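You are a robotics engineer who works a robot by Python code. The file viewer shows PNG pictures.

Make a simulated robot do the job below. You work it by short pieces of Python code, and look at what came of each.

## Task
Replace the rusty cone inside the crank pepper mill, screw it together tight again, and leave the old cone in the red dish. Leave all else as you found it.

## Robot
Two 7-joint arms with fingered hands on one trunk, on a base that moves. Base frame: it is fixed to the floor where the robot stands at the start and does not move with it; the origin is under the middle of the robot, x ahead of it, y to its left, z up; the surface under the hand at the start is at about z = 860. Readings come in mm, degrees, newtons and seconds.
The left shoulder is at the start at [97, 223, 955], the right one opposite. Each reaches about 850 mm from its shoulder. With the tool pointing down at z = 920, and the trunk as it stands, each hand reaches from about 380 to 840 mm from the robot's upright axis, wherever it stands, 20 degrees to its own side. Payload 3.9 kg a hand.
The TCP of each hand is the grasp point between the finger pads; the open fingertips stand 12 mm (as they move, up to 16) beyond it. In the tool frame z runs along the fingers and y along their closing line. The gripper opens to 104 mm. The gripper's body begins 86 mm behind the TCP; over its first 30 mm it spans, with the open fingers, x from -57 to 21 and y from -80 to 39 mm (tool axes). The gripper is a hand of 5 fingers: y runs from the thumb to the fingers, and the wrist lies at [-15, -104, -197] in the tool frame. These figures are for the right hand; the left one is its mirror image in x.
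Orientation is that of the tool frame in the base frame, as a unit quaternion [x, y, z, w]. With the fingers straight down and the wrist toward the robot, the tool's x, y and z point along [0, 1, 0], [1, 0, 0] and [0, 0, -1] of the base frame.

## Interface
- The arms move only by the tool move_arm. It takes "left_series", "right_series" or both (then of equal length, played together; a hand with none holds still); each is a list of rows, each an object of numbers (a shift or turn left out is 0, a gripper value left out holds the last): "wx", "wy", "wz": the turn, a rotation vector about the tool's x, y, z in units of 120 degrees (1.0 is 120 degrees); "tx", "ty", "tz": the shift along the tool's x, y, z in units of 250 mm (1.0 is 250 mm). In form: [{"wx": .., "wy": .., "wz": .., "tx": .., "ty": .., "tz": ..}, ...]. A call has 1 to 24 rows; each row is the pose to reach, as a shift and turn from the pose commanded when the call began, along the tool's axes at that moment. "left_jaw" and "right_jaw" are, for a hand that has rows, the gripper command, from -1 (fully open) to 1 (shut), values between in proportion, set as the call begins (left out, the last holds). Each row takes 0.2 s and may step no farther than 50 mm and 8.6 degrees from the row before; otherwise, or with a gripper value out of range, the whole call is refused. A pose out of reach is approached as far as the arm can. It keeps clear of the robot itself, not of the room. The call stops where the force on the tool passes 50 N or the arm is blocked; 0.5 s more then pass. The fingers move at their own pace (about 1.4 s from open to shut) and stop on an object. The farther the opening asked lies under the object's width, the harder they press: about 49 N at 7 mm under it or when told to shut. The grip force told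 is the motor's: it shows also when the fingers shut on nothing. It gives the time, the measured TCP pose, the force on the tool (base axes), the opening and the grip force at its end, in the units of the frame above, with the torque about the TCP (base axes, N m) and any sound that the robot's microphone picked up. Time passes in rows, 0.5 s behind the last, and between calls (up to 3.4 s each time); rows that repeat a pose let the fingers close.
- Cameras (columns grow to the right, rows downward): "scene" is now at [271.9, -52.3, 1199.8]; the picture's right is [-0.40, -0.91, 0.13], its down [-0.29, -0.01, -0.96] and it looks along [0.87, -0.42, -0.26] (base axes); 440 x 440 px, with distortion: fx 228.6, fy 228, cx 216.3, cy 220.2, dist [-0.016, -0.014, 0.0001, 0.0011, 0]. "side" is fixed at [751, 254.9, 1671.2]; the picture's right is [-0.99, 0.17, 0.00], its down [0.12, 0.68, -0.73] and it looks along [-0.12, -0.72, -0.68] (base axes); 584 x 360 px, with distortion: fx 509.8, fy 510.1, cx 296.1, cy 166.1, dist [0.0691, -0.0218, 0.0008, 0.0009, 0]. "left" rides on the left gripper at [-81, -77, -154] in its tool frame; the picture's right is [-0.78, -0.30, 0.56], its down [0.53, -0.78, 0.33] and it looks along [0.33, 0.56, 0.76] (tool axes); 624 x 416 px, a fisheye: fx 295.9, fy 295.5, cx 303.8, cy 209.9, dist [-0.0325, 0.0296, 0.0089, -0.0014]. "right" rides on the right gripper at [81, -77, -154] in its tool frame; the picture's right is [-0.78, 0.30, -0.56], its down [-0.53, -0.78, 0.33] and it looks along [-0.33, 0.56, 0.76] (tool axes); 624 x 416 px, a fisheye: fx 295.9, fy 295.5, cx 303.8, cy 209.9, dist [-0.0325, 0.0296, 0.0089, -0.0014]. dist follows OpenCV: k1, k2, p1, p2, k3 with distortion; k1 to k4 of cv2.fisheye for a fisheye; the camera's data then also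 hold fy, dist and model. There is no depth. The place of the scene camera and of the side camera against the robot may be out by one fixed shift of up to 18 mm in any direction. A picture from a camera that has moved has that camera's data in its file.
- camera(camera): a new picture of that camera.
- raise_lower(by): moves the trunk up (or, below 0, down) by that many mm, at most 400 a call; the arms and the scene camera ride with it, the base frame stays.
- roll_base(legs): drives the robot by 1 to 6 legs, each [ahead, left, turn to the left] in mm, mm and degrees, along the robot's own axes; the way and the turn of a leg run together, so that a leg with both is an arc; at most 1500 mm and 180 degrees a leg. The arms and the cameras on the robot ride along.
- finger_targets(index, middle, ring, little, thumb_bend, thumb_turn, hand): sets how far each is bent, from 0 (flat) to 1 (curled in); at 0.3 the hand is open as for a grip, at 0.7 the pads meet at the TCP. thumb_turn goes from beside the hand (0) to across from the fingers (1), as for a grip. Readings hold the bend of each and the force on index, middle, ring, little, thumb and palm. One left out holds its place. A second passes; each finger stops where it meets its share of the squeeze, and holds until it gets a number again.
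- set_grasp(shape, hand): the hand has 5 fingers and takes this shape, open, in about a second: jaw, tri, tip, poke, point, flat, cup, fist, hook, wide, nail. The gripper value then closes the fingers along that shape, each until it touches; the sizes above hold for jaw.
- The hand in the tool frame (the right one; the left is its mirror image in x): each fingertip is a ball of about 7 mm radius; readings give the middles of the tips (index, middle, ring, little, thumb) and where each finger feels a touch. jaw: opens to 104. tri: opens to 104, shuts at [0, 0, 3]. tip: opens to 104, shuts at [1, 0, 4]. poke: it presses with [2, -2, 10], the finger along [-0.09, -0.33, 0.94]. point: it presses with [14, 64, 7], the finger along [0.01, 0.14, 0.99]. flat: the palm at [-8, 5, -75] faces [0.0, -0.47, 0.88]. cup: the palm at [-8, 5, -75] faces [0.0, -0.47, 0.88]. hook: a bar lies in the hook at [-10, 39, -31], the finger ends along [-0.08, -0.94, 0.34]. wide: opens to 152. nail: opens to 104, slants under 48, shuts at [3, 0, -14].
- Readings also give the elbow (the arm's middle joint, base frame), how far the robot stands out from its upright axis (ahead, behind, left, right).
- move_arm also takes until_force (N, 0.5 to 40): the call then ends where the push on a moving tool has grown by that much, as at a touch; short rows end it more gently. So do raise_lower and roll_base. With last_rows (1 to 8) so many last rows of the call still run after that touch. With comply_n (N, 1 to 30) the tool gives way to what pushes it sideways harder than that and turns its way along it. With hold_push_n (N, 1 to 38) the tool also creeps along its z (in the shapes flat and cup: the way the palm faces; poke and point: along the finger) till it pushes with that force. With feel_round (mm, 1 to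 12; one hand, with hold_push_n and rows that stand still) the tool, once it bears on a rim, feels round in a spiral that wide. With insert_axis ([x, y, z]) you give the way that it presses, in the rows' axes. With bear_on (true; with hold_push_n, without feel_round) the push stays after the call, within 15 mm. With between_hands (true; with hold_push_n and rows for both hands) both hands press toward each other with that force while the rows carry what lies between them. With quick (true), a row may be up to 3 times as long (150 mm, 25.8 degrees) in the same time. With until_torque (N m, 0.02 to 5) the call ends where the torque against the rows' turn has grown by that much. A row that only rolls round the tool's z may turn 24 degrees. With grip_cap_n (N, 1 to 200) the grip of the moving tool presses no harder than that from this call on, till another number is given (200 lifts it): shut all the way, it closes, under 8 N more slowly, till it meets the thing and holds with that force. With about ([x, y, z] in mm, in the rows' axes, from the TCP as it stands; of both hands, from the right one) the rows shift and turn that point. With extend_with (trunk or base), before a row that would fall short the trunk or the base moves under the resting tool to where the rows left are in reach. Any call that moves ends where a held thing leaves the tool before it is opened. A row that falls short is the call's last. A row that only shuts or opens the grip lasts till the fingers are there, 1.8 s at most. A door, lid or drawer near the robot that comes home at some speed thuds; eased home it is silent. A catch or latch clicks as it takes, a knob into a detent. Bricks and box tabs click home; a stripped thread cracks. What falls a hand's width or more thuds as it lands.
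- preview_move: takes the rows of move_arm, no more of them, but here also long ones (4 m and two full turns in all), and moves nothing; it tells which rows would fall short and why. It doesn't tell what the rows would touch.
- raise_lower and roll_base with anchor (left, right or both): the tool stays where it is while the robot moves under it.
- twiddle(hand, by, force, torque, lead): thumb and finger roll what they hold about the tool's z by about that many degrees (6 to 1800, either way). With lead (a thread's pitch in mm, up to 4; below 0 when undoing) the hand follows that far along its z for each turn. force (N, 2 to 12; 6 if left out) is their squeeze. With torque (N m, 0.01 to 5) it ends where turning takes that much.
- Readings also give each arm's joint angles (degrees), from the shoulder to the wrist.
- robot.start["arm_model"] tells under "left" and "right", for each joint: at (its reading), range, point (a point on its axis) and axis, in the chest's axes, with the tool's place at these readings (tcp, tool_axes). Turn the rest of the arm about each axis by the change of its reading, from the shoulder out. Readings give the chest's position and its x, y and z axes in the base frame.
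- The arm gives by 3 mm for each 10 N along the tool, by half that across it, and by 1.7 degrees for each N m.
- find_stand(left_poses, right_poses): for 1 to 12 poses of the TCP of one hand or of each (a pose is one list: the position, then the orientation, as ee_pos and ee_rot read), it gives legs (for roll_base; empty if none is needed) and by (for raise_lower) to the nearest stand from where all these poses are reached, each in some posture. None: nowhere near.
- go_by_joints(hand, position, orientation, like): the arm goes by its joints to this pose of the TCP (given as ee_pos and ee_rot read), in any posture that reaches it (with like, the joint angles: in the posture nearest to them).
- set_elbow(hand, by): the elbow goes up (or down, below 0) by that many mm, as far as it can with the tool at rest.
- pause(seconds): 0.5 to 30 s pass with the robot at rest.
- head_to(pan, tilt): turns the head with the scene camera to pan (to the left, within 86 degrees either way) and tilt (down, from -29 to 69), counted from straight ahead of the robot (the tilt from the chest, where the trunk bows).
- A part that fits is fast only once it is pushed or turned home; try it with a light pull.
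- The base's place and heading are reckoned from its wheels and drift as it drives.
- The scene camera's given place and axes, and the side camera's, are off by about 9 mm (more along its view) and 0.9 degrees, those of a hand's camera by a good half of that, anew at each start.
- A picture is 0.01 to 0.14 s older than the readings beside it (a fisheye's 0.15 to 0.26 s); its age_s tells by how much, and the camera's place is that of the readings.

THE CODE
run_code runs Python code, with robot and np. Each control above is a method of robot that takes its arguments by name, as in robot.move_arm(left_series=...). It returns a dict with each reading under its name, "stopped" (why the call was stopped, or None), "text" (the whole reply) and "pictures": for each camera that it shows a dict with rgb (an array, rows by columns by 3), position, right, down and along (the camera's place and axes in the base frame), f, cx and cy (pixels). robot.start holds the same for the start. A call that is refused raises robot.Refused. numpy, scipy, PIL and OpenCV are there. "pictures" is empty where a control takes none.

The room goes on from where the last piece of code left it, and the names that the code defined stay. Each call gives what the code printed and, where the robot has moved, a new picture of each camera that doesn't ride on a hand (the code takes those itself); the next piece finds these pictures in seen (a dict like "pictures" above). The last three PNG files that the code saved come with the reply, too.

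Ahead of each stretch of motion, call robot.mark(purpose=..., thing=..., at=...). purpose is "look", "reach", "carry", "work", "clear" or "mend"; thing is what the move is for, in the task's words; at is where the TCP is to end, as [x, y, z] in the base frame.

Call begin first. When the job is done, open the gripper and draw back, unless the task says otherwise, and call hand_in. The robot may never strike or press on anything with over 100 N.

Request:
begin()

```text
The code runs in /workdir/runs/start0.
time: 0.0
left_ee_pos: [566.3, 77.6, 1050.7]
left_ee_rot: [0.708, 0.707, 0.0, -0.001]
left_ft_force: [0.0, 0.0, -0.2]
left_wrist_torque: [0.01, -0.01, 0.01]
left_finger_gap: 103.9
left_grasp_force: 0.1
left_shape: jaw
left_bend: [0.3, 0.3, 0.3, 0.3, 0.3, 0.97]
left_finger forces: [0.1, 0.0, 0.0, 0.0, 0.0, 0.0]
left_fingertips: [[-5.5, 58.1, 3.5], [11.3, 58.5, 3.7], [27.6, 59.8, -0.1], [43.3, 57.0, -18.9], [0.3, -58.7, 1.8]]
left_joint angles: [130.9, 23.0, -66.2, 87.1, -104.4, 107.0, -120.7]
left_elbow: [378.3, 339.1, 1084.7]
right_ee_pos: [354.0, -360.1, 1084.0]
right_ee_rot: [0.707, 0.707, 0.0, 0.0]
right_ft_force: [0.1, 0.4, -0.1]
right_wrist_torque: [0.0, 0.01, 0.02]
right_finger_gap: 103.6
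right_grasp_force: 0.0
right_shape: jaw
right_bend: [0.3, 0.3, 0.3, 0.3, 0.3, 0.97]
right_finger forces: [0.1, 0.0, 0.0, 0.0, 0.0, 0.0]
right_fingertips: [[5.8, 58.4, 3.1], [-10.7, 58.8, 3.8], [-28.2, 59.4, 0.0], [-42.7, 56.8, -18.7], [-0.2, -58.3, 1.3]]
right_joint angles: [163.5, 74.9, -78.6, 111.1, -73.7, 115.3, -139.7]
right_elbow: [152.3, -533.6, 1045.5]
trunk travel left (down, up): [-95.0, 297.0]
robot x, y, heading: [1.8, 1.8, -0.1]
stands out: [642.0, 447.0, 409.0, 604.0]
chest position: [59.9, -2.2, 966.5]
chest axes: [[0.9515, 0.0004, -0.3075], [0.0, 1.0, 0.0014], [0.3075, -0.0013, 0.9515]]
head pan, tilt: [-24.9, -0.9]
at 0 s; pictures: scene, side
```

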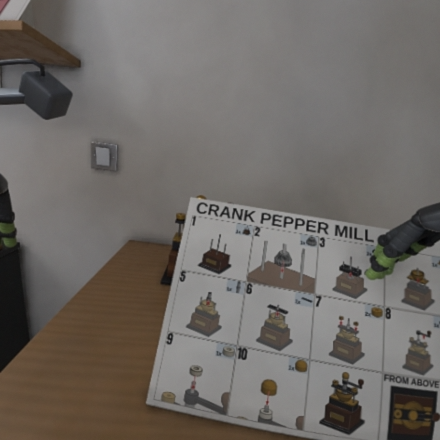

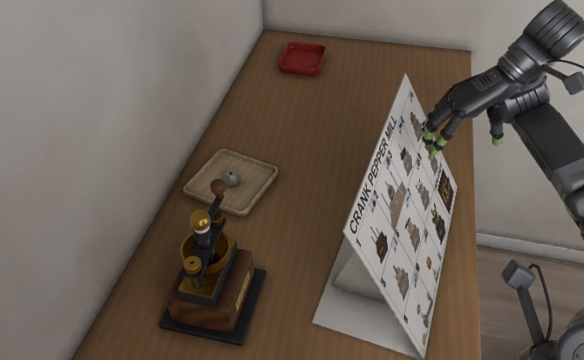

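```python
from PIL import Image
import cv2, os
print(robot.start.keys())
print(robot.start["arm_model"])
P={}
for c in ["scene","side","left","right"]:
    r=robot.camera(camera=c)
    p=r["pictures"][c]; P[c]=p
    print(c,{k:v for k,v in p.items() if k!="rgb"})
def save(p,name,scale=2,crop=None):
    im=Image.fromarray(np.asarray(p["rgb"] if isinstance(p,dict) else p).astype(np.uint8))
    if crop: im=im.crop(crop)
    im=im.resize((int(im.width*scale),int(im.height*scale)),Image.BICUBIC)
    im.save(name); return name
save(P["scene"],"a.png",3.5,(140,180,440,440))
save(P["left"],"b.png",2); save(P["right"],"c.png",2)
```

```text
dict_keys(['stopped', 'text', 'time', 'left_ee_pos', 'left_ee_rot', 'left_ft_force', 'left_wrist_torque', 'left_finger_gap', 'left_grasp_force', 'left_shape', 'left_bend', 'left_finger forces', 'left_fingertips', 'left_joint angles', 'left_elbow', 'right_ee_pos', 'right_ee_rot', 'right_ft_force', 'right_wrist_torque', 'right_finger_gap', 'right_grasp_force', 'right_shape', 'right_bend', 'right_finger forces', 'right_fingertips', 'right_joint angles', 'right_elbow', 'trunk travel left (down, up)', 'robot x, y, heading', 'stands out', 'chest position', 'chest axes', 'head pan, tilt', 'pictures', 'arm_model'])
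{'left': {'at': [130.85, 22.97, -66.22, 87.11, -104.39, 107.04, -120.72], 'range': [[-66.0, 170.0], [-23.0, 147.0], [-147.0, 147.0], [2.0, 144.0], [-164.0, 164.0], [-115.0, 115.0], [-172.0, 172.0]], 'point': [[37.8, 154.9, -0.1], [37.8, 224.4, -0.2], [106.1, 262.8, 59.1], [265.7, 335.6, 208.3], [283.4, 264.8, 274.9], [291.6, 96.0, 392.0], [336.7, 95.9, 360.5]], 'axis': [[-0.0004, -1.0, 0.0013], [-0.6558, 0.0013, 0.7549], [-0.6952, -0.3908, -0.6033], [0.7188, -0.3724, -0.5871], [-0.0399, 0.821, -0.5696], [0.4936, 0.5118, 0.7031], [-0.8189, 0.0013, 0.5739]], 'slides': [False, False, False, False, False, False, False], 'tcp': [451.8, 80.6, 236.7], 'tool_axes': [[0.0004, 1.0, -0.0017], [0.9512, 0.0001, 0.3086], [0.3086, -0.0017, -0.9512]]}, 'right': {'at': [163.5, 74.91, -78.57, 111.06, -73.73, 115.31, -139.72], 'range': [[-66.0, 170.0], [-23.0, 147.0], [-147.0, 147.0], [2.0, 144.0], [-164.0, 164.0], [-115.0, 115.0], [-172.0, 172.0]], 'point': [[37.7, -152.2, 0.3], [37.6, -221.7, 0.4], [44.8, -316.6, 25.1], [63.1, -532.8, 101.9], [69.4, -492.3, 191.8], [78.7, -371.7, 358.2], [123.8, -371.8, 326.6]], 'axis': [[-0.0004, -1.0, 0.0013], [0.9594, -0.0008, -0.2819], [0.073, -0.9652, 0.2511], [-0.9944, -0.0511, 0.0928], [0.0454, 0.5862, 0.8089], [-0.3704, 0.7619, -0.5313], [0.8193, -0.0015, -0.5733]], 'slides': [False, False, False, False, False, False, False], 'tcp': [239.0, -357.1, 202.9], 'tool_axes': [[0.0003, 1.0, -0.0021], [0.951, 0.0004, 0.3093], [0.3093, -0.0021, -0.951]]}}
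scene {'position': array([ 271.9,  -52.3, 1199.8]), 'right': array([-0.4001, -0.9075,  0.1281]), 'down': array([-0.2936, -0.0054, -0.9559]), 'along': array([ 0.8682, -0.4201, -0.2643]), 'f': 228.6, 'cx': 216.3, 'cy': 220.2, 'fy': 228.0, 'dist': array([-0.016 , -0.014 ,  0.0001,  0.0011,  0.    ]), 'model': 'radial', 'age_s': 0.03}
side {'position': array([ 751. ,  254.9, 1671.2]), 'right': array([-0.9858,  0.1681,  0.    ]), 'down': array([ 0.1151,  0.6751, -0.7287]), 'along': array([-0.1225, -0.7184, -0.6848]), 'f': 509.8, 'cx': 296.1, 'cy': 166.1, 'fy': 510.1, 'dist': array([ 0.0691, -0.0218,  0.0008,  0.0009,  0.    ]), 'model': 'radial', 'age_s': 0.043}
left {'position': array([ 488.8,   -3.8, 1204.2]), 'right': array([-0.2954, -0.7758, -0.5576]), 'down': array([-0.7776,  0.5343, -0.3315]), 'along': array([ 0.5551,  0.3357, -0.7611]), 'f': 295.9, 'cx': 303.8, 'cy': 209.9, 'fy': 295.5, 'dist': array([-0.0325,  0.0296,  0.0089, -0.0014]), 'model': 'fisheye', 'age_s': 0.191}
right {'position': array([ 275.8, -278.7, 1237.1]), 'right': array([ 0.2962, -0.7761,  0.5568]), 'down': array([-0.7771, -0.5347, -0.3317]), 'along': array([ 0.5552, -0.3344, -0.7615]), 'f': 295.9, 'cx': 303.8, 'cy': 209.9, 'fy': 295.5, 'dist': array([-0.0325,  0.0296,  0.0089, -0.0014]), 'model': 'fisheye', 'age_s': 0.197}
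at 0 s; pictures: a.png, b.png, c.png
```

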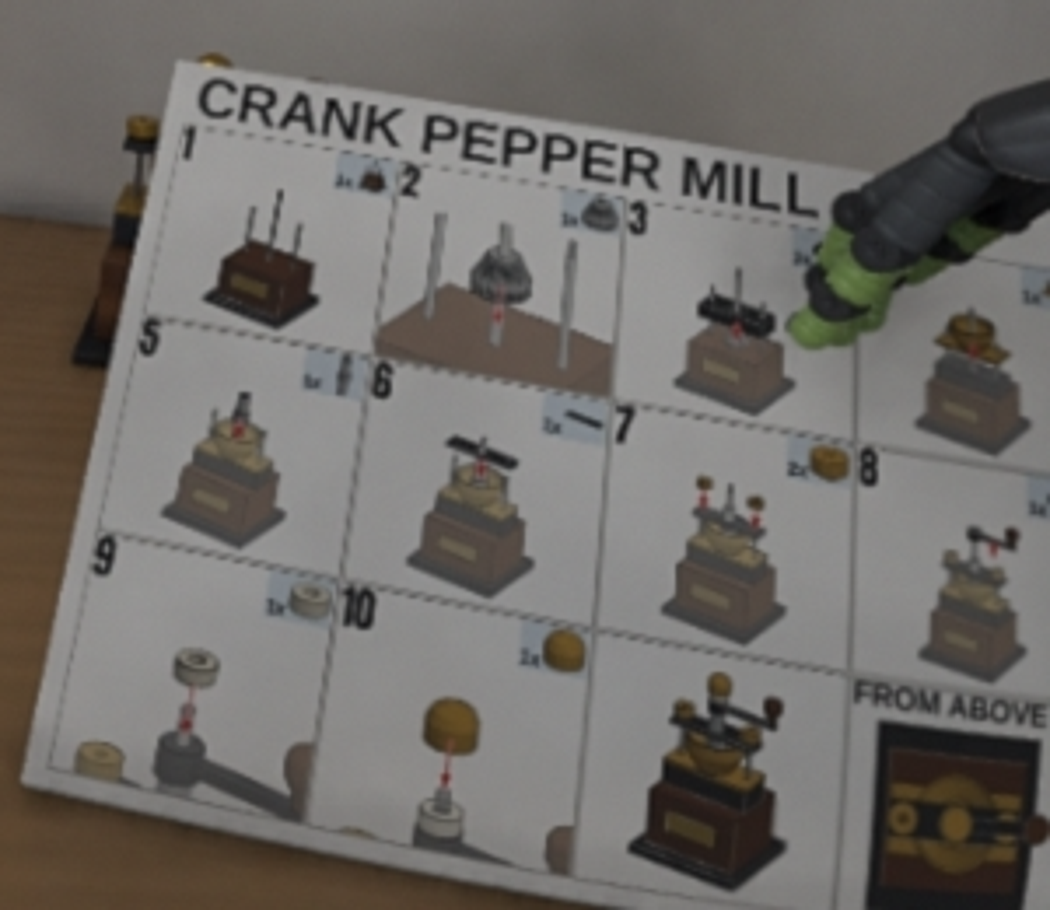

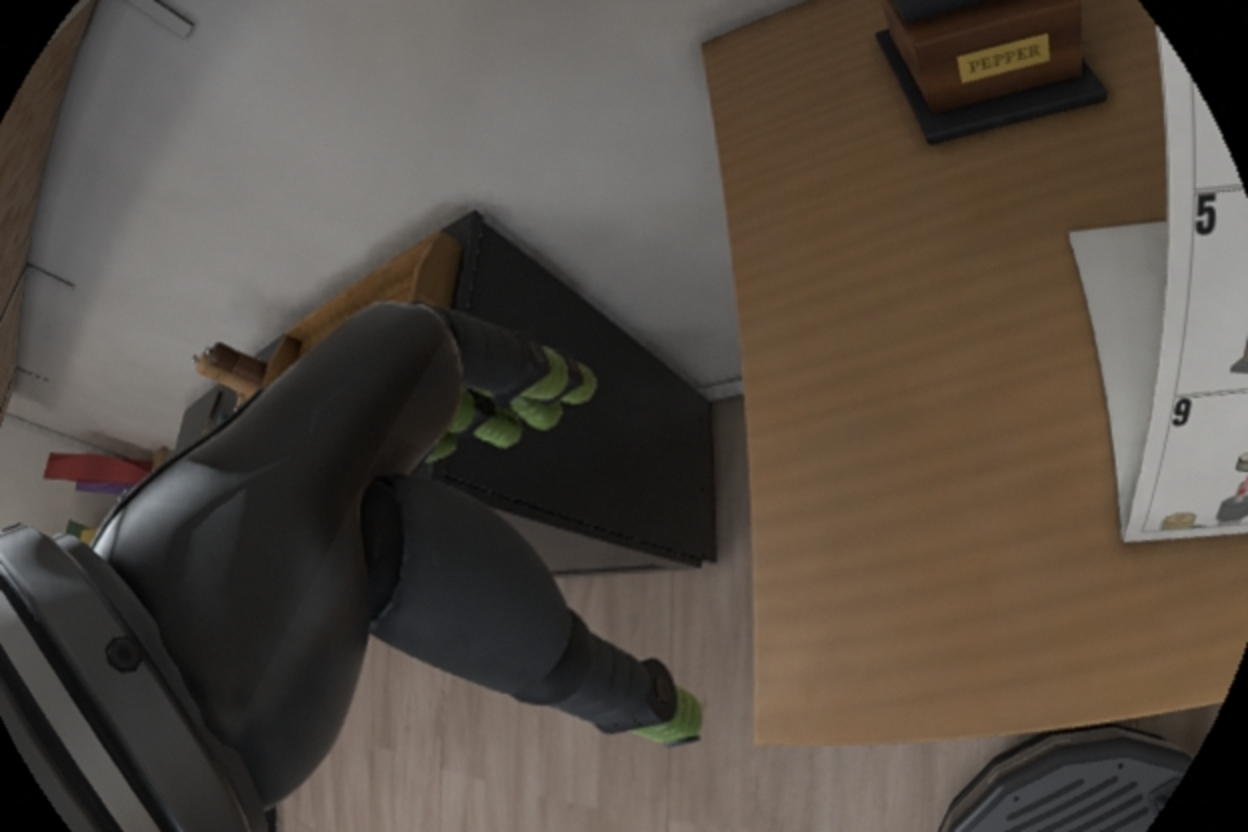

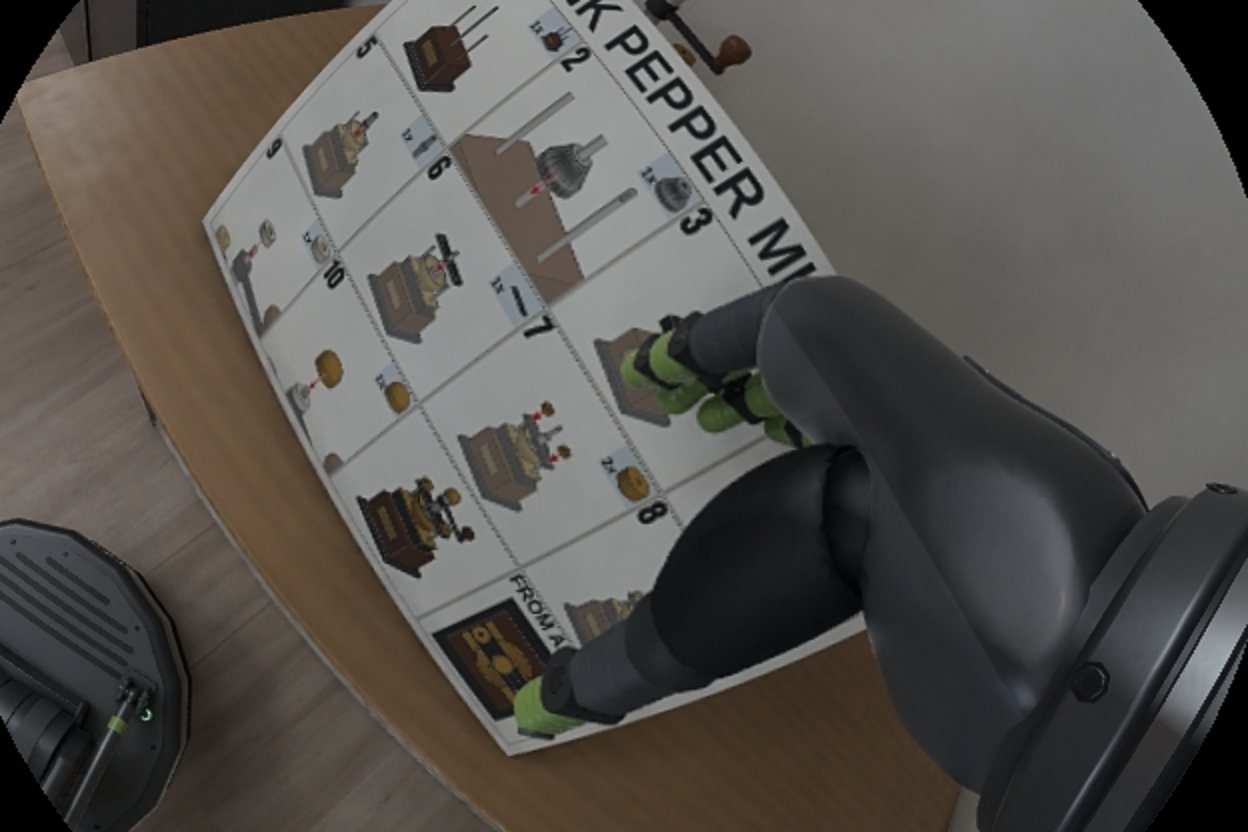

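```python
def grab(c,n=6):
    acc=None
    for i in range(n):
        p=robot.camera(camera=c)["pictures"][c]
        a=np.asarray(p["rgb"]).astype(np.float32)
        acc=a if acc is None else acc+a
    q=dict(p); q["rgb"]=acc/n
    return q
def save(p,name,scale=2,crop=None,gain=1.0,gamma=1.0):
    a=np.asarray(p["rgb"] if isinstance(p,dict) else p).astype(np.float32)
    a=255*np.clip(a*gain/255,0,1)**gamma
    if crop: a=a[crop[1]:crop[3],crop[0]:crop[2]]
    a=cv2.resize(a,None,fx=scale,fy=scale,interpolation=cv2.INTER_CUBIC)
    Image.fromarray(np.clip(a,0,255).astype(np.uint8)).save(name); return name
S0={c:grab(c,8) for c in ["scene","side","left","right"]}
save(S0["side"],"a.png",6,(140,140,300,355),gamma=0.7)
save(S0["right"],"b.png",4,(90,0,390,250),gamma=0.8)
save(S0["side"],"c.png",2.2,gamma=0.8)
r=robot.pause(seconds=0.5) if False else None
```

```text
at 0 s; pictures: a.png, b.png, c.png
```

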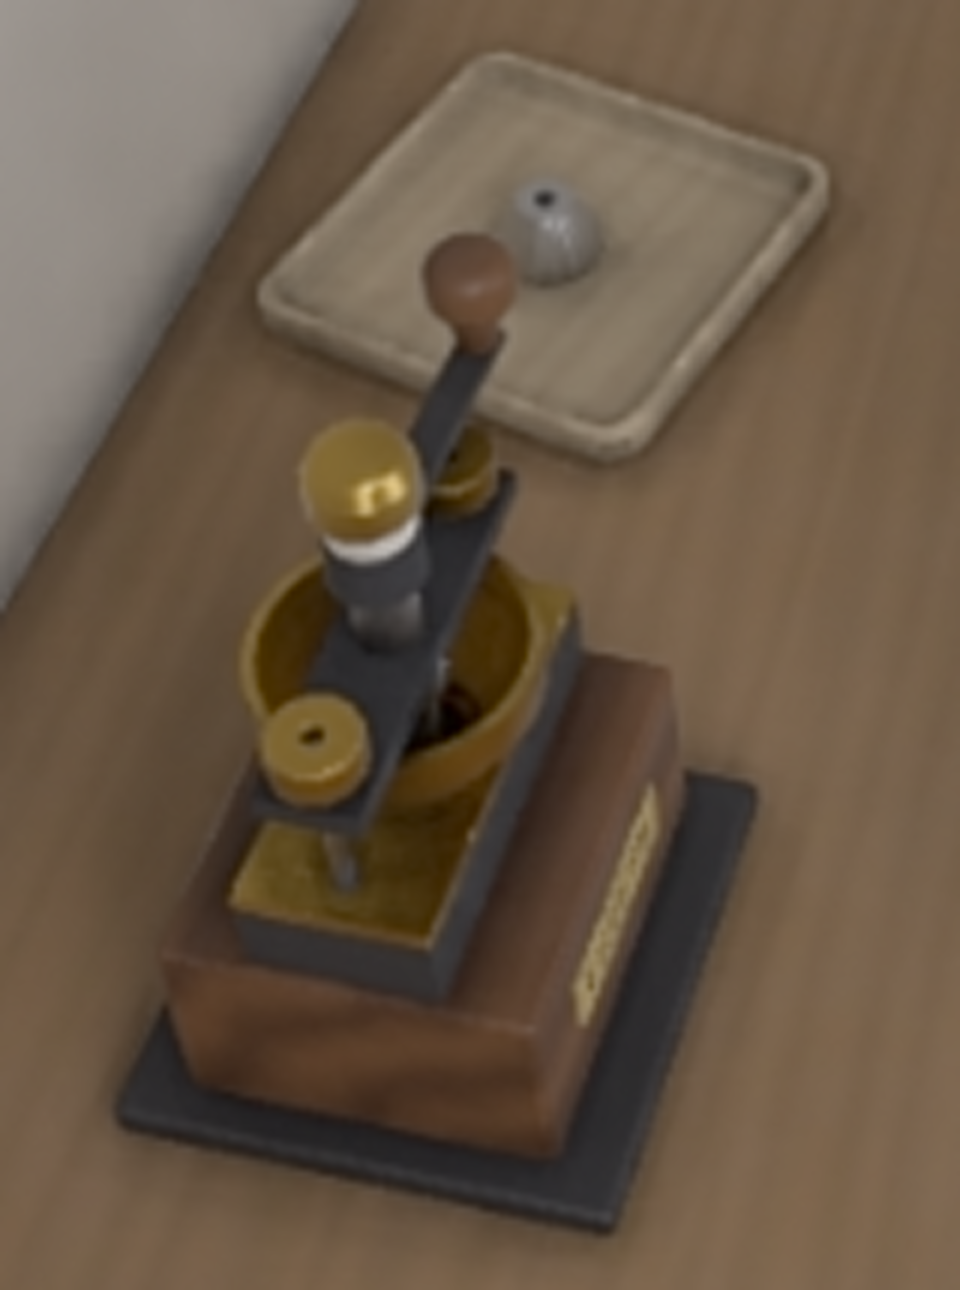

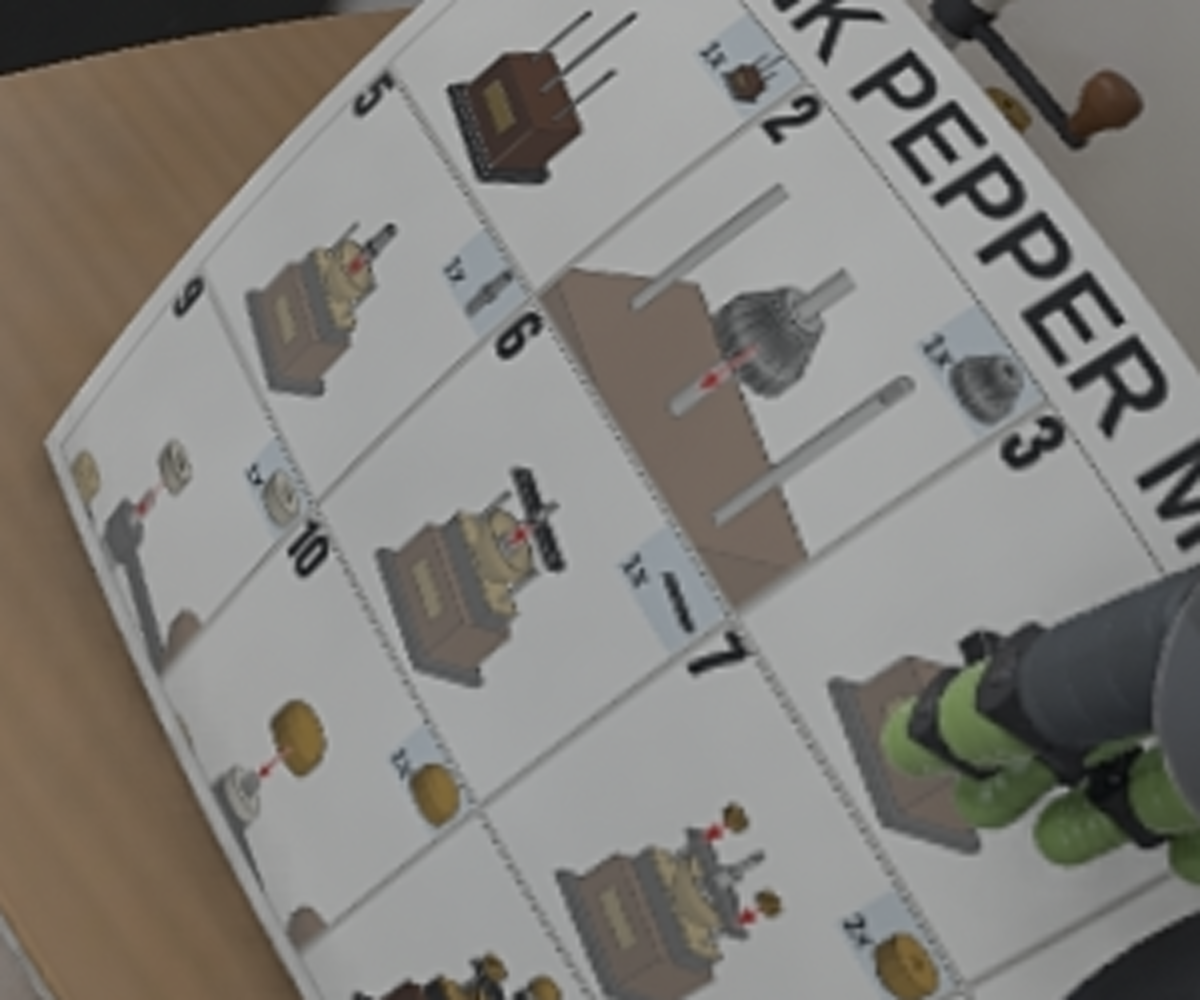

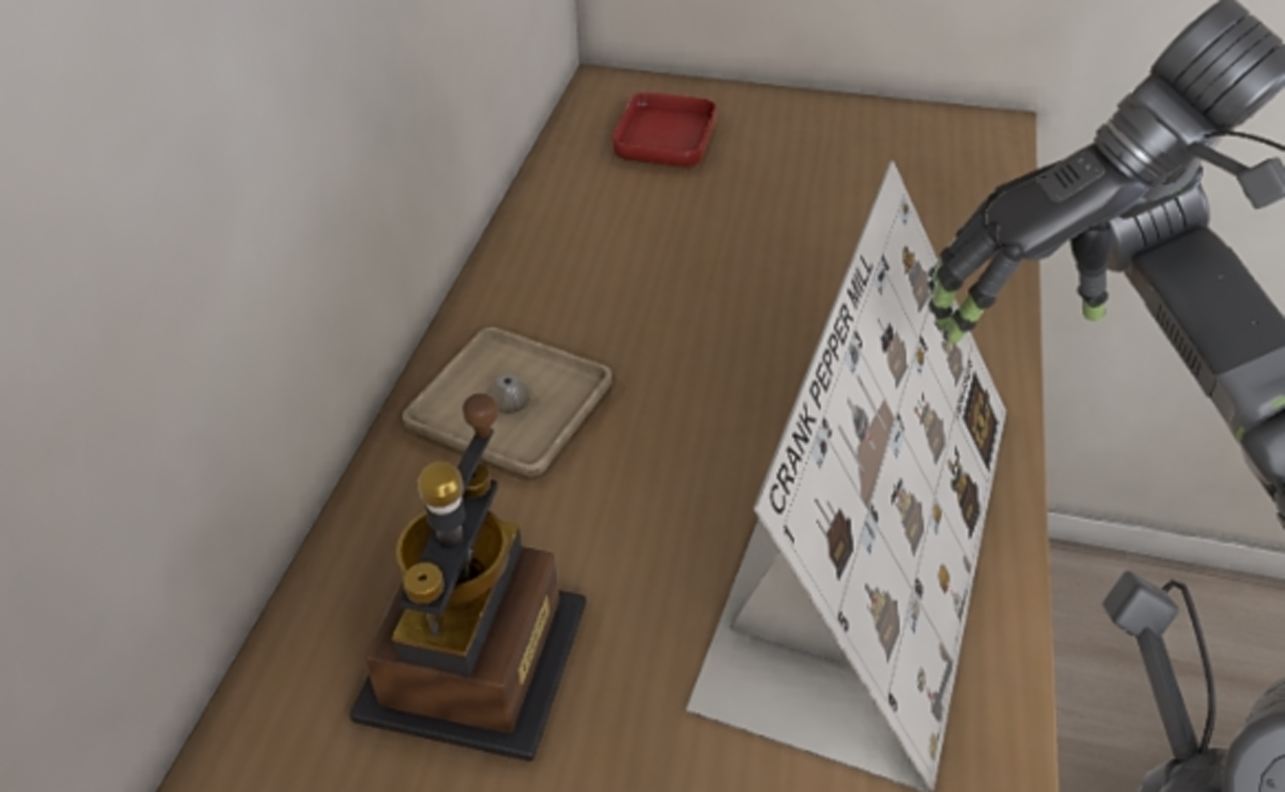

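```python
from scipy.spatial.transform import Rotation as Rot
def K_of(p): return np.array([[p["f"],0,p["cx"]],[0,p.get("fy",p["f"]),p["cy"]],[0,0,1.]])
def Rc_of(p):
    M=np.stack([p["right"],p["down"],p["along"]],1).astype(float)
    u,s,vt=np.linalg.svd(M); return u@vt
def ray(p,uv):
    pts=np.array(uv,float).reshape(-1,1,2)
    if p["model"]=="fisheye":
        n=cv2.fisheye.undistortPoints(pts,K_of(p),np.array(p["dist"],float)[:4].reshape(4,1))
    else:
        n=cv2.undistortPoints(pts,K_of(p),np.array(p["dist"],float))
    n=n.reshape(-1,2); d=np.c_[n,np.ones(len(n))]@Rc_of(p).T
    d/=np.linalg.norm(d,axis=1)[:,None]
    return d[0] if len(d)==1 else d
def proj(p,X):
    X=np.array(X,float).reshape(-1,3)
    c=(X-p["position"])@Rc_of(p)
    if p["model"]=="fisheye":
        r=np.hypot(c[:,0],c[:,1]); th=np.arctan2(r,c[:,2]); k=p["dist"]
        td=th*(1+k[0]*th**2+k[1]*th**4+k[2]*th**6+k[3]*th**8)
        s=td/np.maximum(r,1e-9)
        uv=np.c_[p["f"]*c[:,0]*s+p["cx"],p["fy"]*c[:,1]*s+p["cy"]]
    else:
        uv=cv2.projectPoints(c,np.zeros(3),np.zeros(3),K_of(p),np.array(p["dist"],float))[0].reshape(-1,2)
    return uv[0] if len(uv)==1 else uv
def onz(p,uv,z):
    d=ray(p,uv); o=np.array(p["position"],float)
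    if d.ndim==1: return o+d*(z-o[2])/d[2]
    return o+d*((z-o[2])/d[:,2])[:,None]
def tri(obs):
    A=np.zeros((3,3));b=np.zeros(3)
    for p,uv in obs:
        d=ray(p,uv); M=np.eye(3)-np.outer(d,d); A+=M; b+=M@p["position"]
    X=np.linalg.solve(A,b)
    return X,[np.round(proj(p,X)-np.array(uv),1) for p,uv in obs]
np.set_printoptions(precision=1,suppress=True)
sd,sc,lf,rt=S0["side"],S0["scene"],S0["left"],S0["right"]
def z6(x,y): return (140+(x+.5)/6-.5,140+(y+.5)/6-.5)
def z22(x,y): return ((x+.5)/2.2-.5,(y+.5)/2.2-.5)
def z2(x,y): return ((x+.5)/2-.5,(y+.5)/2-.5)
print("base corner FL",tri([(sd,z6(612,1228)),(lf,z2(931,143))]))
print("base corner BL",tri([(sd,z6(120,1120)),(lf,z2(877,38))]))
print("board corner BL",tri([(sd,z22(688,710)),(lf,z2(1069,233))]))
print("board corner FL",tri([(sd,z22(932,790)),(lf,z2(1124,541)),(rt,z2(203,224)),(sc,(140+24/3.5,180+783/3.5))]))
print("board top L",tri([(sd,z22(756,512)),(sc,(140+177/3.5,180+62/3.5))]))
print("board FR",tri([(sd,z22(1007,410)),(rt,z2(511,755))]))
print("knob",tri([(sd,z6(468,280)),(rt,(90+1110/4,100/4))]))
print("dome",tri([(sd,z6(360,478)),(sc,(140+215/3.5,180+72/3.5))]))
print("nutL",tri([(sd,z6(313,737)),(sc,(140+143/3.5,180+120/3.5))]))
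print("table FL",tri([(lf,z2(756,743)),(rt,z2(18,88))]))
print("table BL",tri([(lf,z2(702,44)),(sc,(130,240))]))
for z in (860,):
  for n,uv in dict(dish=z22(665,135),cone=z6(552,255),trayA=z6(262,305),trayB=z6(495,60),trayC=z6(830,185),trayD=z6(620,455),tabBR=z22(580,65),tabFR=z22(1036,112),tabF=z22(1057,790),tabB=z22(160,790)).items():
    print(n,onz(sd,uv,z))
```

```text
base corner FL (array([ 769.7, -174.6,  874.3]), [array([-0.1, -1.1]), array([-0.7,  0.9])])
base corner BL (array([ 903.1, -229.5,  877.4]), [array([ 0. , -1.2]), array([-0.6,  0.8])])
board corner BL (array([ 646.4, -193.5,  874.8]), [array([-0.2, -1.3]), array([-1.1,  1.2])])
board corner FL (array([483.7, -96.4, 882.8]), [array([ 0.9, -0.4]), array([-3. ,  1.2]), array([ 2.4, -3.9]), array([3. , 4.3])])
board top L (array([ 614.2, -168.4, 1133.4]), [array([0. , 0.7]), array([ 0.5, -0.3])])
board FR (array([ 274.3, -457.4,  876.5]), [array([0.1, 0.1]), array([ 0.1, -0. ])])
knob (array([ 778.6, -335.4, 1083.1]), [array([0.1, 0.5]), array([ 0.5, -0. ])])
dome (array([ 808.9, -263.8, 1089.4]), [array([-0. ,  0.8]), array([ 0.4, -0.3])])
nutL (array([ 826.9, -218.6, 1047.2]), [array([0., 1.]), array([ 0.5, -0.3])])
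table FL (array([482. , 127.7, 875.8]), [array([-0.5,  1.4]), array([1.1, 0.1])])
table BL (array([1030.6, -110.6,  897.4]), [array([ 0. , -0.1]), array([-0.1,  0. ])])
dish [  512.3 -1041.2   860. ]
cone [ 757.6 -568.8  860. ]
trayA [ 864.4 -560.8  860. ]
trayB [ 771.6 -683.1  860. ]
trayC [ 649.6 -588.8  860. ]
trayD [ 741.7 -465.6  860. ]
tabBR [  601.8 -1250.1   860. ]
tabFR [    1.4 -1009.1   860. ]
tabF [386.4 -91.9 860. ]
tabB [1043.7 -204.7  860. ]
at 0 s; pictures: none, as the robot has not moved
```

```python
robot.mark(purpose="look",thing="table front",at=[566,78,1051])
r=robot.head_to(pan=-15,tilt=45)
print(r["text"])
p=grab("scene"); S1=p
print({k:v for k,v in p.items() if k!="rgb"})
save(p,"a.png",2.5,gamma=0.7)
```

```text
time: 1.5
left_ee_pos: [566.2, 77.8, 1050.5]
left_ee_rot: [0.708, 0.707, 0.0, -0.001]
left_ft_force: [-0.1, 0.2, 0.4]
left_wrist_torque: [0.0, -0.01, -0.03]
left_finger_gap: 103.9
left_grasp_force: 0.1
left_shape: jaw
left_bend: [0.3, 0.3, 0.3, 0.3, 0.3, 0.97]
left_finger forces: [0.0, 0.0, 0.0, 0.1, 0.1, 0.1]
left_fingertips: [[-5.5, 58.1, 3.5], [11.3, 58.5, 3.7], [27.6, 59.8, -0.1], [43.3, 57.0, -18.9], [0.3, -58.7, 1.8]]
left_joint angles: [130.9, 23.0, -66.2, 87.1, -104.4, 107.1, -120.8]
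left_elbow: [378.3, 339.1, 1084.7]
right_ee_pos: [354.0, -360.2, 1084.3]
right_ee_rot: [0.707, 0.707, 0.0, -0.001]
right_ft_force: [0.2, -0.3, -0.6]
right_wrist_torque: [0.0, -0.03, 0.0]
right_finger_gap: 103.6
right_grasp_force: 0.1
right_shape: jaw
right_bend: [0.3, 0.3, 0.3, 0.3, 0.3, 0.97]
right_finger forces: [0.0, 0.0, 0.0, 0.1, 0.0, 0.0]
right_fingertips: [[5.8, 58.4, 3.1], [-10.7, 58.8, 3.8], [-28.2, 59.4, 0.0], [-42.7, 56.8, -18.7], [-0.2, -58.3, 1.3]]
right_joint angles: [163.5, 74.9, -78.5, 110.9, -73.7, 115.4, -139.7]
right_elbow: [152.0, -534.0, 1045.8]
trunk travel left (down, up): [-95.0, 297.0]
robot x, y, heading: [1.8, 1.8, -0.1]
stands out: [642.0, 447.0, 409.0, 604.0]
chest position: [59.9, -2.2, 966.5]
chest axes: [[0.9516, 0.0004, -0.3075], [0.0, 1.0, 0.0014], [0.3075, -0.0013, 0.9516]]
head pan, tilt: [-15.0, 44.9]
{'position': array([ 233.8,  -28.3, 1112.9]), 'right': array([-0.2, -1. ,  0.1]), 'down': array([-0.9,  0.2, -0.5]), 'along': array([ 0.4, -0.2, -0.9]), 'f': 228.6, 'cx': 216.3, 'cy': 220.2, 'fy': 228.0, 'dist': array([-0., -0.,  0.,  0.,  0.]), 'model': 'radial', 'age_s': 0.027}
at 2 s; pictures: scene, side, a.png
```

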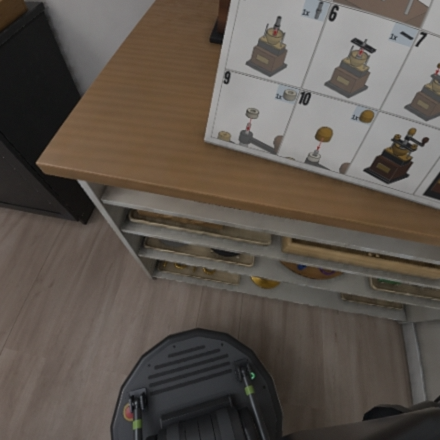

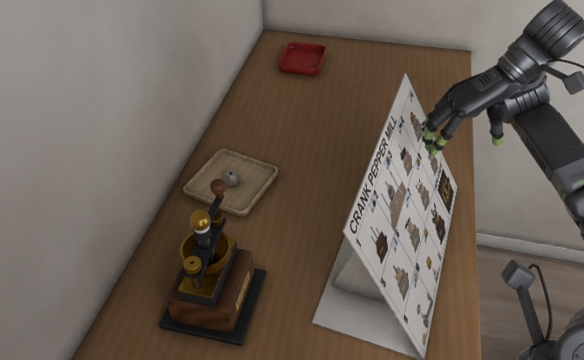

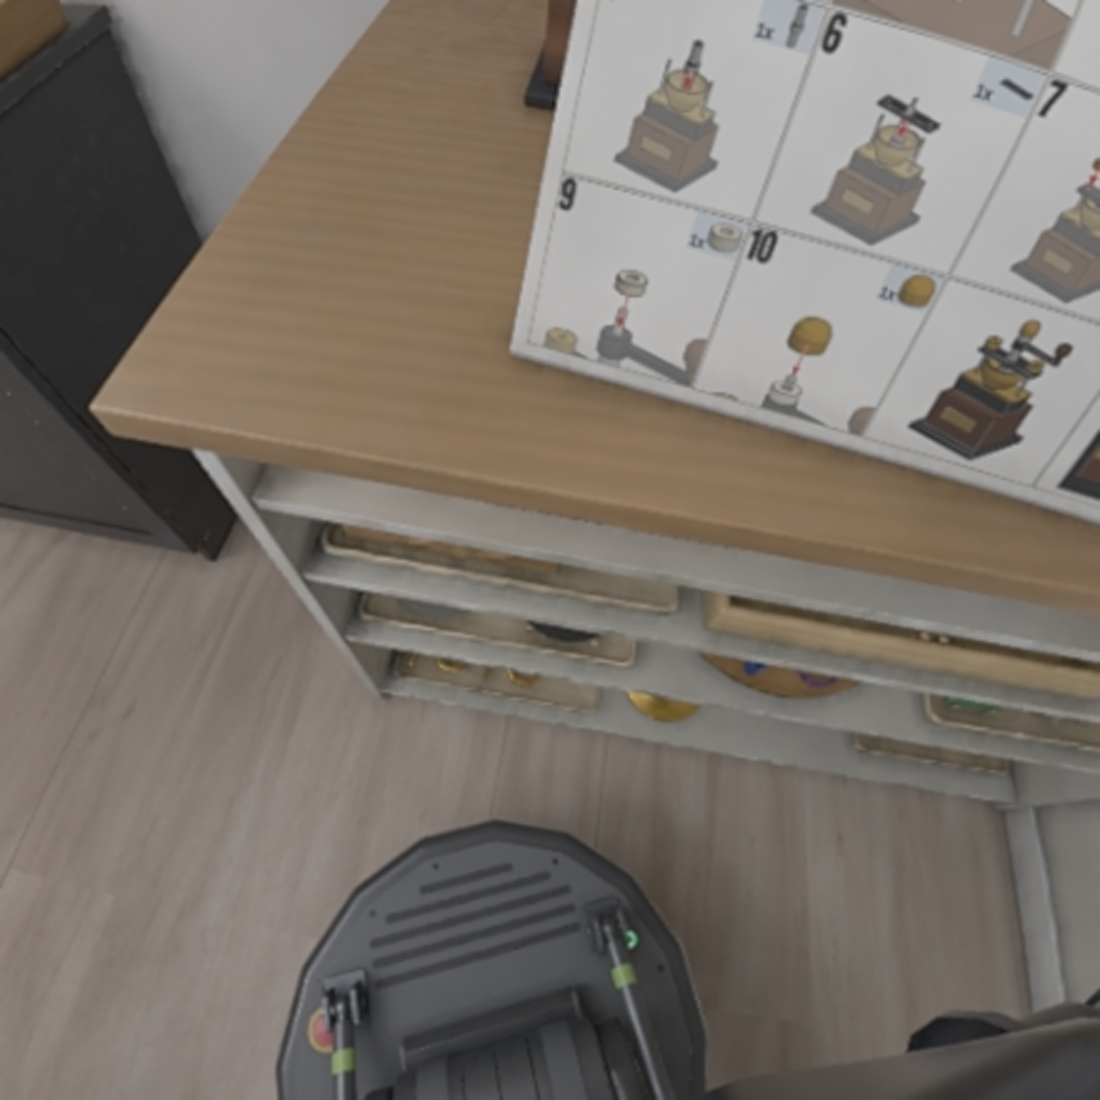

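```python
np.set_printoptions(precision=1,suppress=True)
def z25(x,y): return ((x+.5)/2.5-.5,(y+.5)/2.5-.5)
print("tab FL",tri([(lf,z2(756,743)),(rt,z2(18,88)),(S1,z25(92,406))]))
print("board FL",tri([(sd,z22(932,790)),(lf,z2(1124,541)),(rt,z2(203,224)),(S1,z25(511,352))]))
print("mill FL",tri([(sd,z6(612,1228)),(lf,z2(931,143)),(S1,z25(524,105))]))
for z in (865,875):
  print(onz(S1,[z25(92,406),z25(600,505),z25(1099,590)],z))
  print(onz(lf,[z2(756,743),z2(1240,700),z2(702,44)],z))
  print(onz(rt,[z2(18,88),z2(185,480),z2(500,828)],z))
print("counter foot",onz(S1,[z25(385,698),z25(700,752),z25(1010,805)],0))
print("cabinet",onz(S1,[z25(213,560),z25(0,520)],0))
for z in (100,200,250):
    print("base",z,onz(S1,[z25(500,822),z25(420,843),z25(580,838),z25(277,1075),z25(706,1050),z25(650,885),z25(345,893)],z))
print("base tri",tri([(S1,z25(630,938)),(rt,z2(146,714))]))
```

```text
tab FL (array([482.1, 128.8, 874.7]), [array([-1.1,  1.5]), array([0.8, 0.2]), array([ 0.6, -0.2])])
board FL (array([481.9, -96.9, 876.2]), [array([1.2, 1.1]), array([-3.2,  3.3]), array([ 1.8, -0.1]), array([ 2.9, -1.5])])
mill FL (array([ 770.2, -173.3,  871.6]), [array([-0.2,  0.5]), array([-1.2,  2.4]), array([ 1.9, -1.5])])
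[[ 491.9  136.   865. ]
 [ 375.9 -116.1  865. ]
 [ 271.4 -365.8  865. ]]
[[ 483.1  130.8  865. ]
 [ 375.8 -119.6  865. ]
 [1087.5 -121.6  865. ]]
[[ 487.1  141.4  865. ]
 [ 332.5 -197.2  865. ]
 [ 221.9 -474.2  865. ]]
[[ 481.5  129.4  875. ]
 [ 370.2 -112.5  875. ]
 [ 269.9 -352.2  875. ]]
[[ 483.3  126.8  875. ]
 [ 379.1 -116.2  875. ]
 [1069.9 -118.2  875. ]]
[[ 481.4  130.1  875. ]
 [ 331.  -199.4  875. ]
 [ 223.3 -468.9  875. ]]
counter foot [[  536.6   113.6     0. ]
 [  298.9  -447.8     0. ]
 [   52.4 -1012.5     0. ]]
cabinet [[ 905.4  425.     0. ]
 [1098.9  869.7    0. ]]
base 100 [[ 269.6  -50.4  100. ]
 [ 270.2   77.8  100. ]
 [ 215.5 -169.3  100. ]
 [  30.5  312.3  100. ]
 [ -95.7 -268.   100. ]
 [ 124.  -257.8  100. ]
 [ 229.4  197.5  100. ]]
base 200 [[ 266.   -48.2  200. ]
 [ 266.6   67.3  200. ]
 [ 217.3 -155.4  200. ]
 [  50.6  278.7  200. ]
 [ -63.2 -244.4  200. ]
 [ 134.8 -235.1  200. ]
 [ 229.8  175.2  200. ]]
base 250 [[ 264.3  -47.1  250. ]
 [ 264.8   62.1  250. ]
 [ 218.2 -148.5  250. ]
 [  60.6  261.9  250. ]
 [ -46.9 -232.5  250. ]
 [ 140.3 -223.8  250. ]
 [ 230.   164.   250. ]]
base tri (array([  79.4, -182.3,  238.2]), [array([1.2, 2.8]), array([ 0.8, -2.6])])
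at 2 s; pictures: none, as the robot has not moved
```

```python
TH=np.radians(-23.2); TO=np.array([482.,129.,0]); U=np.array([np.cos(TH),np.sin(TH),0]); V=np.array([-np.sin(TH),np.cos(TH),0]); Z=np.array([0,0,1.])
def W(u,v,z): return TO+u*U+v*V+z*Z
def T_(X): X=np.array(X,float)-TO; return np.stack([X@U,X@V,X@Z],-1)
def Rdown(yaw):
    # tool y heading = yaw (deg, base frame)
    a=np.radians(yaw); y=np.array([np.cos(a),np.sin(a),0]); z=np.array([0,0,-1.]); x=np.cross(y,z)
    return np.stack([x,y,z],1)
def pose(p,R): return list(map(float,p))+list(map(float,Rot.from_matrix(R).as_quat()))
for n,X in dict(mill=[808.9,-263.8,1089],nutL=[826.9,-218.6,1047.2],knob=[778.6,-335.4,1083],bFL=[770,-173.5,872],bBL=[903,-229.5,877],btl=[614.2,-168.4,1133.4],bfl=[482,-97,876],bfr=[274.3,-457.4,876.5],bbl=[646.4,-193.5,874.8],btr=onz(sd,z22(892,162),1133),cone=onz(sd,z6(552,255),880),dish=onz(sd,z22(665,135),880),tBR=onz(sd,z22(580,65),874),tFR=onz(sd,z22(1036,112),874),tB=onz(sd,z22(160,790),874),mFR=onz(sd,z6(757,790),880)).items(): print(n,T_(X))
R0=Rdown(-23.2)
for ps in ([pose(W(451,-238,1150),R0),pose(W(451,-238,950),R0),pose(W(400,-80,880),R0)],):
    r=robot.find_stand(left_poses=ps); print(r)
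r=robot.find_stand(right_poses=[pose(W(505,-525,885),R0),pose(W(505,-525,1200),R0)]); print(r)
r=robot.find_stand(left_poses=[pose(W(505,-525,885),Rdown(-60)),pose(W(505,-525,1200),Rdown(-60))]); print(r)
for dz in (200,300,400,500):
  for dx in (150,250):
    r=robot.preview_move(left_series=[dict(tz=-dz/250,ty=dx/250)]); print(dz,dx,r["text"])
```

```text
mill [ 455.2 -232.3 1089. ]
nutL [ 453.9 -183.6 1047.2]
knob [ 455.6 -310.  1083. ]
bFL [ 383.9 -164.6  872. ]
bBL [ 528.2 -163.7  877. ]
btl [ 238.7 -221.3 1133.4]
bfl [  89.  -207.7  876. ]
bfr [  40.1 -620.8  876.5]
bbl [ 278.2 -231.7  874.8]
btr [ 190.4 -633.5 1133. ]
cone [ 520.  -514.2  880. ]
dish [  481.7 -1032.    880. ]
tBR [  645.5 -1195.5   874. ]
tFR [    9.9 -1210.2   874. ]
tB [640.  -80.1 874. ]
mFR [ 382.8 -307.2  880. ]
{'stopped': None, 'text': 'legs: [[150.0, 0.0, 0.0], [0.0, 0.0, -60.0]]\nby: 200.0', 'legs': [[150.0, 0.0, 0.0], [0.0, 0.0, -60.0]], 'by': 200.0, 'pictures': {}}
{'stopped': None, 'text': 'legs: [[75.0, -225.0, 0.0], [0.0, 0.0, 30.0]]\nby: 200.0', 'legs': [[75.0, -225.0, 0.0], [0.0, 0.0, 30.0]], 'by': 200.0, 'pictures': {}}
{'stopped': None, 'text': 'legs: [[75.0, -225.0, 0.0], [0.0, 0.0, -90.0]]\nby: 200.0', 'legs': [[75.0, -225.0, 0.0], [0.0, 0.0, -90.0]], 'by': 200.0, 'pictures': {}}
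200 150 left hand would fall short: row 1 (row 1: the arm is stretched; short by 97.0 mm and 0.0 degrees; no clear posture reaches the last pose from here; it does with the base 100.0 mm ahead and 0.0 to the left and the trunk moved by 300.0; with extend_with the robot looks for a place from which the rows are in reach)
left fingertips at the last pose, as now bent (base frame): [[773.0, 73.0, 1249.0], [774.0, 90.0, 1248.0], [775.0, 107.0, 1252.0], [772.0, 122.0, 1271.0], [656.0, 79.0, 1250.0]]
200 250 left hand would fall short: row 1 (row 1: the arm is stretched; short by 170.0 mm and 0.0 degrees; no clear posture reaches the last pose from here; it does with the base 200.0 mm ahead and 0.0 to the left and the trunk moved by 300.0; with extend_with the robot looks for a place from which the rows are in reach)
left fingertips at the last pose, as now bent (base frame): [[873.0, 73.0, 1249.0], [874.0, 90.0, 1248.0], [875.0, 107.0, 1252.0], [872.0, 122.0, 1271.0], [756.0, 79.0, 1250.0]]
300 150 left hand would fall short: row 1 (row 1: the arm is stretched; short by 175.0 mm and 0.0 degrees; no clear posture reaches the last pose from here; it does with the base 100.0 mm ahead and 0.0 to the left and the trunk moved by 300.0; with extend_with the robot looks for a place from which the rows are in reach)
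left fingertips at the last pose, as now bent (base frame): [[773.0, 73.0, 1349.0], [774.0, 90.0, 1348.0], [775.0, 107.0, 1352.0], [772.0, 122.0, 1371.0], [656.0, 79.0, 1350.0]]
300 250 left hand would fall short: row 1 (row 1: the arm is stretched; short by 238.0 mm and 0.0 degrees; no clear posture reaches the last pose from here; it does with the base 200.0 mm ahead and 0.0 to the left and the trunk moved by 300.0; with extend_with the robot looks for a place from which the rows are in reach)
left fingertips at the last pose, as now bent (base frame): [[873.0, 73.0, 1349.0], [874.0, 90.0, 1348.0], [875.0, 107.0, 1352.0], [872.0, 122.0, 1371.0], [756.0, 79.0, 1350.0]]
400 150 left hand would fall short: row 1 (row 1: joint 4 at its end (1 is at the shoulder); short by 260.0 mm and 0.0 degrees; no clear posture reaches the last pose from here; it does with the base 200.0 mm ahead and 0.0 to the left and the trunk moved by 300.0; with extend_with the robot looks for a place from which the rows are in reach)
left fingertips at the last pose, as now bent (base frame): [[773.0, 73.0, 1449.0], [774.0, 90.0, 1448.0], [775.0, 107.0, 1452.0], [772.0, 122.0, 1471.0], [656.0, 79.0, 1450.0]]
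400 250 left hand would fall short: row 1 (row 1: the arm is stretched; short by 315.0 mm and 0.0 degrees; no clear posture reaches the last pose from here; it does with the base 300.0 mm ahead and 0.0 to the left and the trunk moved by 300.0; with extend_with the robot looks for a place from which the rows are in reach)
left fingertips at the last pose, as now bent (base frame): [[873.0, 73.0, 1449.0], [874.0, 90.0, 1448.0], [875.0, 107.0, 1452.0], [872.0, 122.0, 1471.0], [756.0, 79.0, 1450.0]]
500 150 left hand would fall short: row 1 (row 1: the arm is stretched; short by 349.0 mm and 0.0 degrees; no clear posture reaches the last pose from here; it does with the base 300.0 mm ahead and 0.0 to the left and the trunk moved by 300.0; with extend_with the robot looks for a place from which the rows are in reach)
left fingertips at the last pose, as now bent (base frame): [[773.0, 73.0, 1549.0], [774.0, 90.0, 1548.0], [775.0, 107.0, 1552.0], [772.0, 122.0, 1571.0], [656.0, 79.0, 1550.0]]
500 250 left hand would fall short: row 1 (row 1: the arm is stretched; short by 398.0 mm and 0.0 degrees; no clear posture reaches the last pose from here; it does with the base 450.0 mm ahead and 0.0 to the left and the trunk moved by 300.0; with extend_with the robot looks for a place from which the rows are in reach)
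left fingertips at the last pose, as now bent (base frame): [[873.0, 73.0, 1549.0], [874.0, 90.0, 1548.0], [875.0, 107.0, 1552.0], [872.0, 122.0, 1571.0], [756.0, 79.0, 1550.0]]
at 2 s; pictures: scene, side
```

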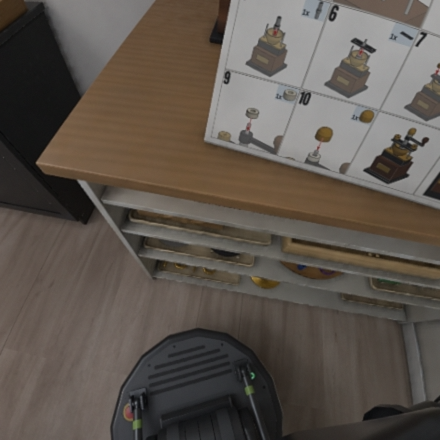

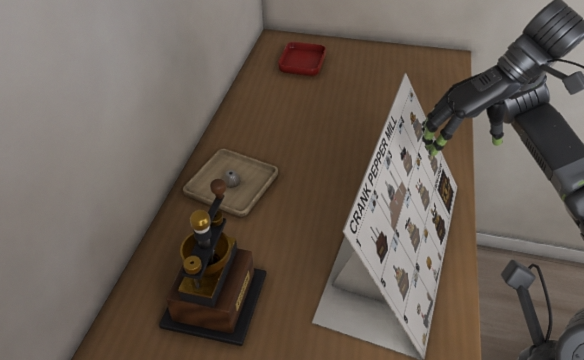

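```python
def onu(p,uv,u):
    d=ray(p,uv); o=np.array(p["position"],float); t=(u-T_(o)[0])/(d@U); return T_(o+t*d)
print("shelf at wall",onu(sc,(80,65),640),"switch",onu(sc,(104,156),640))
for u in (400,450,500): print("shelf front",onu(sc,(22,27),u))
def brief(r,h="left"):
    print("t",r["time"],"stopped:",r["stopped"])
    for k in ["ee_pos","ee_rot","ft_force","wrist_torque","finger_gap","grasp_force","finger forces","joint angles","elbow"]:
        print(" ",k,r[h+"_"+k],end=";")
    print()
robot.mark(purpose="reach",thing="crank pepper mill",at=[566,78,1330])
r=robot.raise_lower(by=280); print(r["text"])
r=robot.head_to(pan=-24,tilt=33)
LAST=r
S2=grab("scene"); print(S2["position"],S2["along"])
save(S2,"a.png",2.5,gamma=0.8)
```

```text
shelf at wall [ 640.   177.3 1413.9] switch [ 640.   101.8 1158.7]
shelf front [ 400.   167.2 1408.9]
shelf front [ 450.   207.2 1428.9]
shelf front [ 500.   247.1 1449. ]
time: 5.6
left_ee_pos: [566.1, 77.3, 1330.2]
left_ee_rot: [0.708, 0.706, 0.001, -0.002]
left_ft_force: [1.1, -0.4, 0.2]
left_wrist_torque: [0.03, 0.0, -0.01]
left_finger_gap: 103.9
left_grasp_force: 0.1
left_shape: jaw
left_bend: [0.3, 0.3, 0.3, 0.3, 0.3, 0.97]
left_finger forces: [0.1, 0.0, 0.0, 0.0, 0.0, 0.0]
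left_fingertips: [[-5.5, 58.1, 3.5], [11.3, 58.5, 3.7], [27.6, 59.8, -0.1], [43.3, 57.0, -18.9], [0.3, -58.7, 1.8]]
left_joint angles: [115.1, 18.9, -79.4, 69.7, -103.1, 92.3, -130.7]
left_elbow: [298.5, 311.8, 1398.1]
right_ee_pos: [353.3, -361.2, 1362.4]
right_ee_rot: [0.707, 0.707, 0.002, -0.001]
right_ft_force: [0.3, 0.0, 0.5]
right_wrist_torque: [0.0, 0.0, -0.05]
right_finger_gap: 103.6
right_grasp_force: 0.0
right_shape: jaw
right_bend: [0.3, 0.3, 0.3, 0.3, 0.3, 0.97]
right_finger forces: [0.1, 0.0, 0.0, 0.0, 0.0, 0.1]
right_fingertips: [[5.8, 58.4, 3.1], [-10.7, 58.8, 3.8], [-28.2, 59.4, 0.0], [-42.7, 56.8, -18.7], [-0.2, -58.3, 1.3]]
right_joint angles: [110.2, 67.6, -50.2, 106.0, -89.6, 114.7, -143.6]
right_elbow: [139.3, -521.2, 1318.4]
trunk travel left (down, up): [-375.0, 17.0]
robot x, y, heading: [1.8, 1.8, -0.1]
stands out: [642.0, 316.0, 382.0, 597.0]
chest position: [-26.9, -1.6, 1260.2]
chest axes: [[1.0, 0.0, -0.003], [0.0, 1.0, 0.0015], [0.003, -0.0015, 1.0]]
head pan, tilt: [-15.0, 44.9]
[  97.7  -48.7 1473.7] [ 0.8 -0.3 -0.5]
at 7 s; pictures: scene, side, a.png
```

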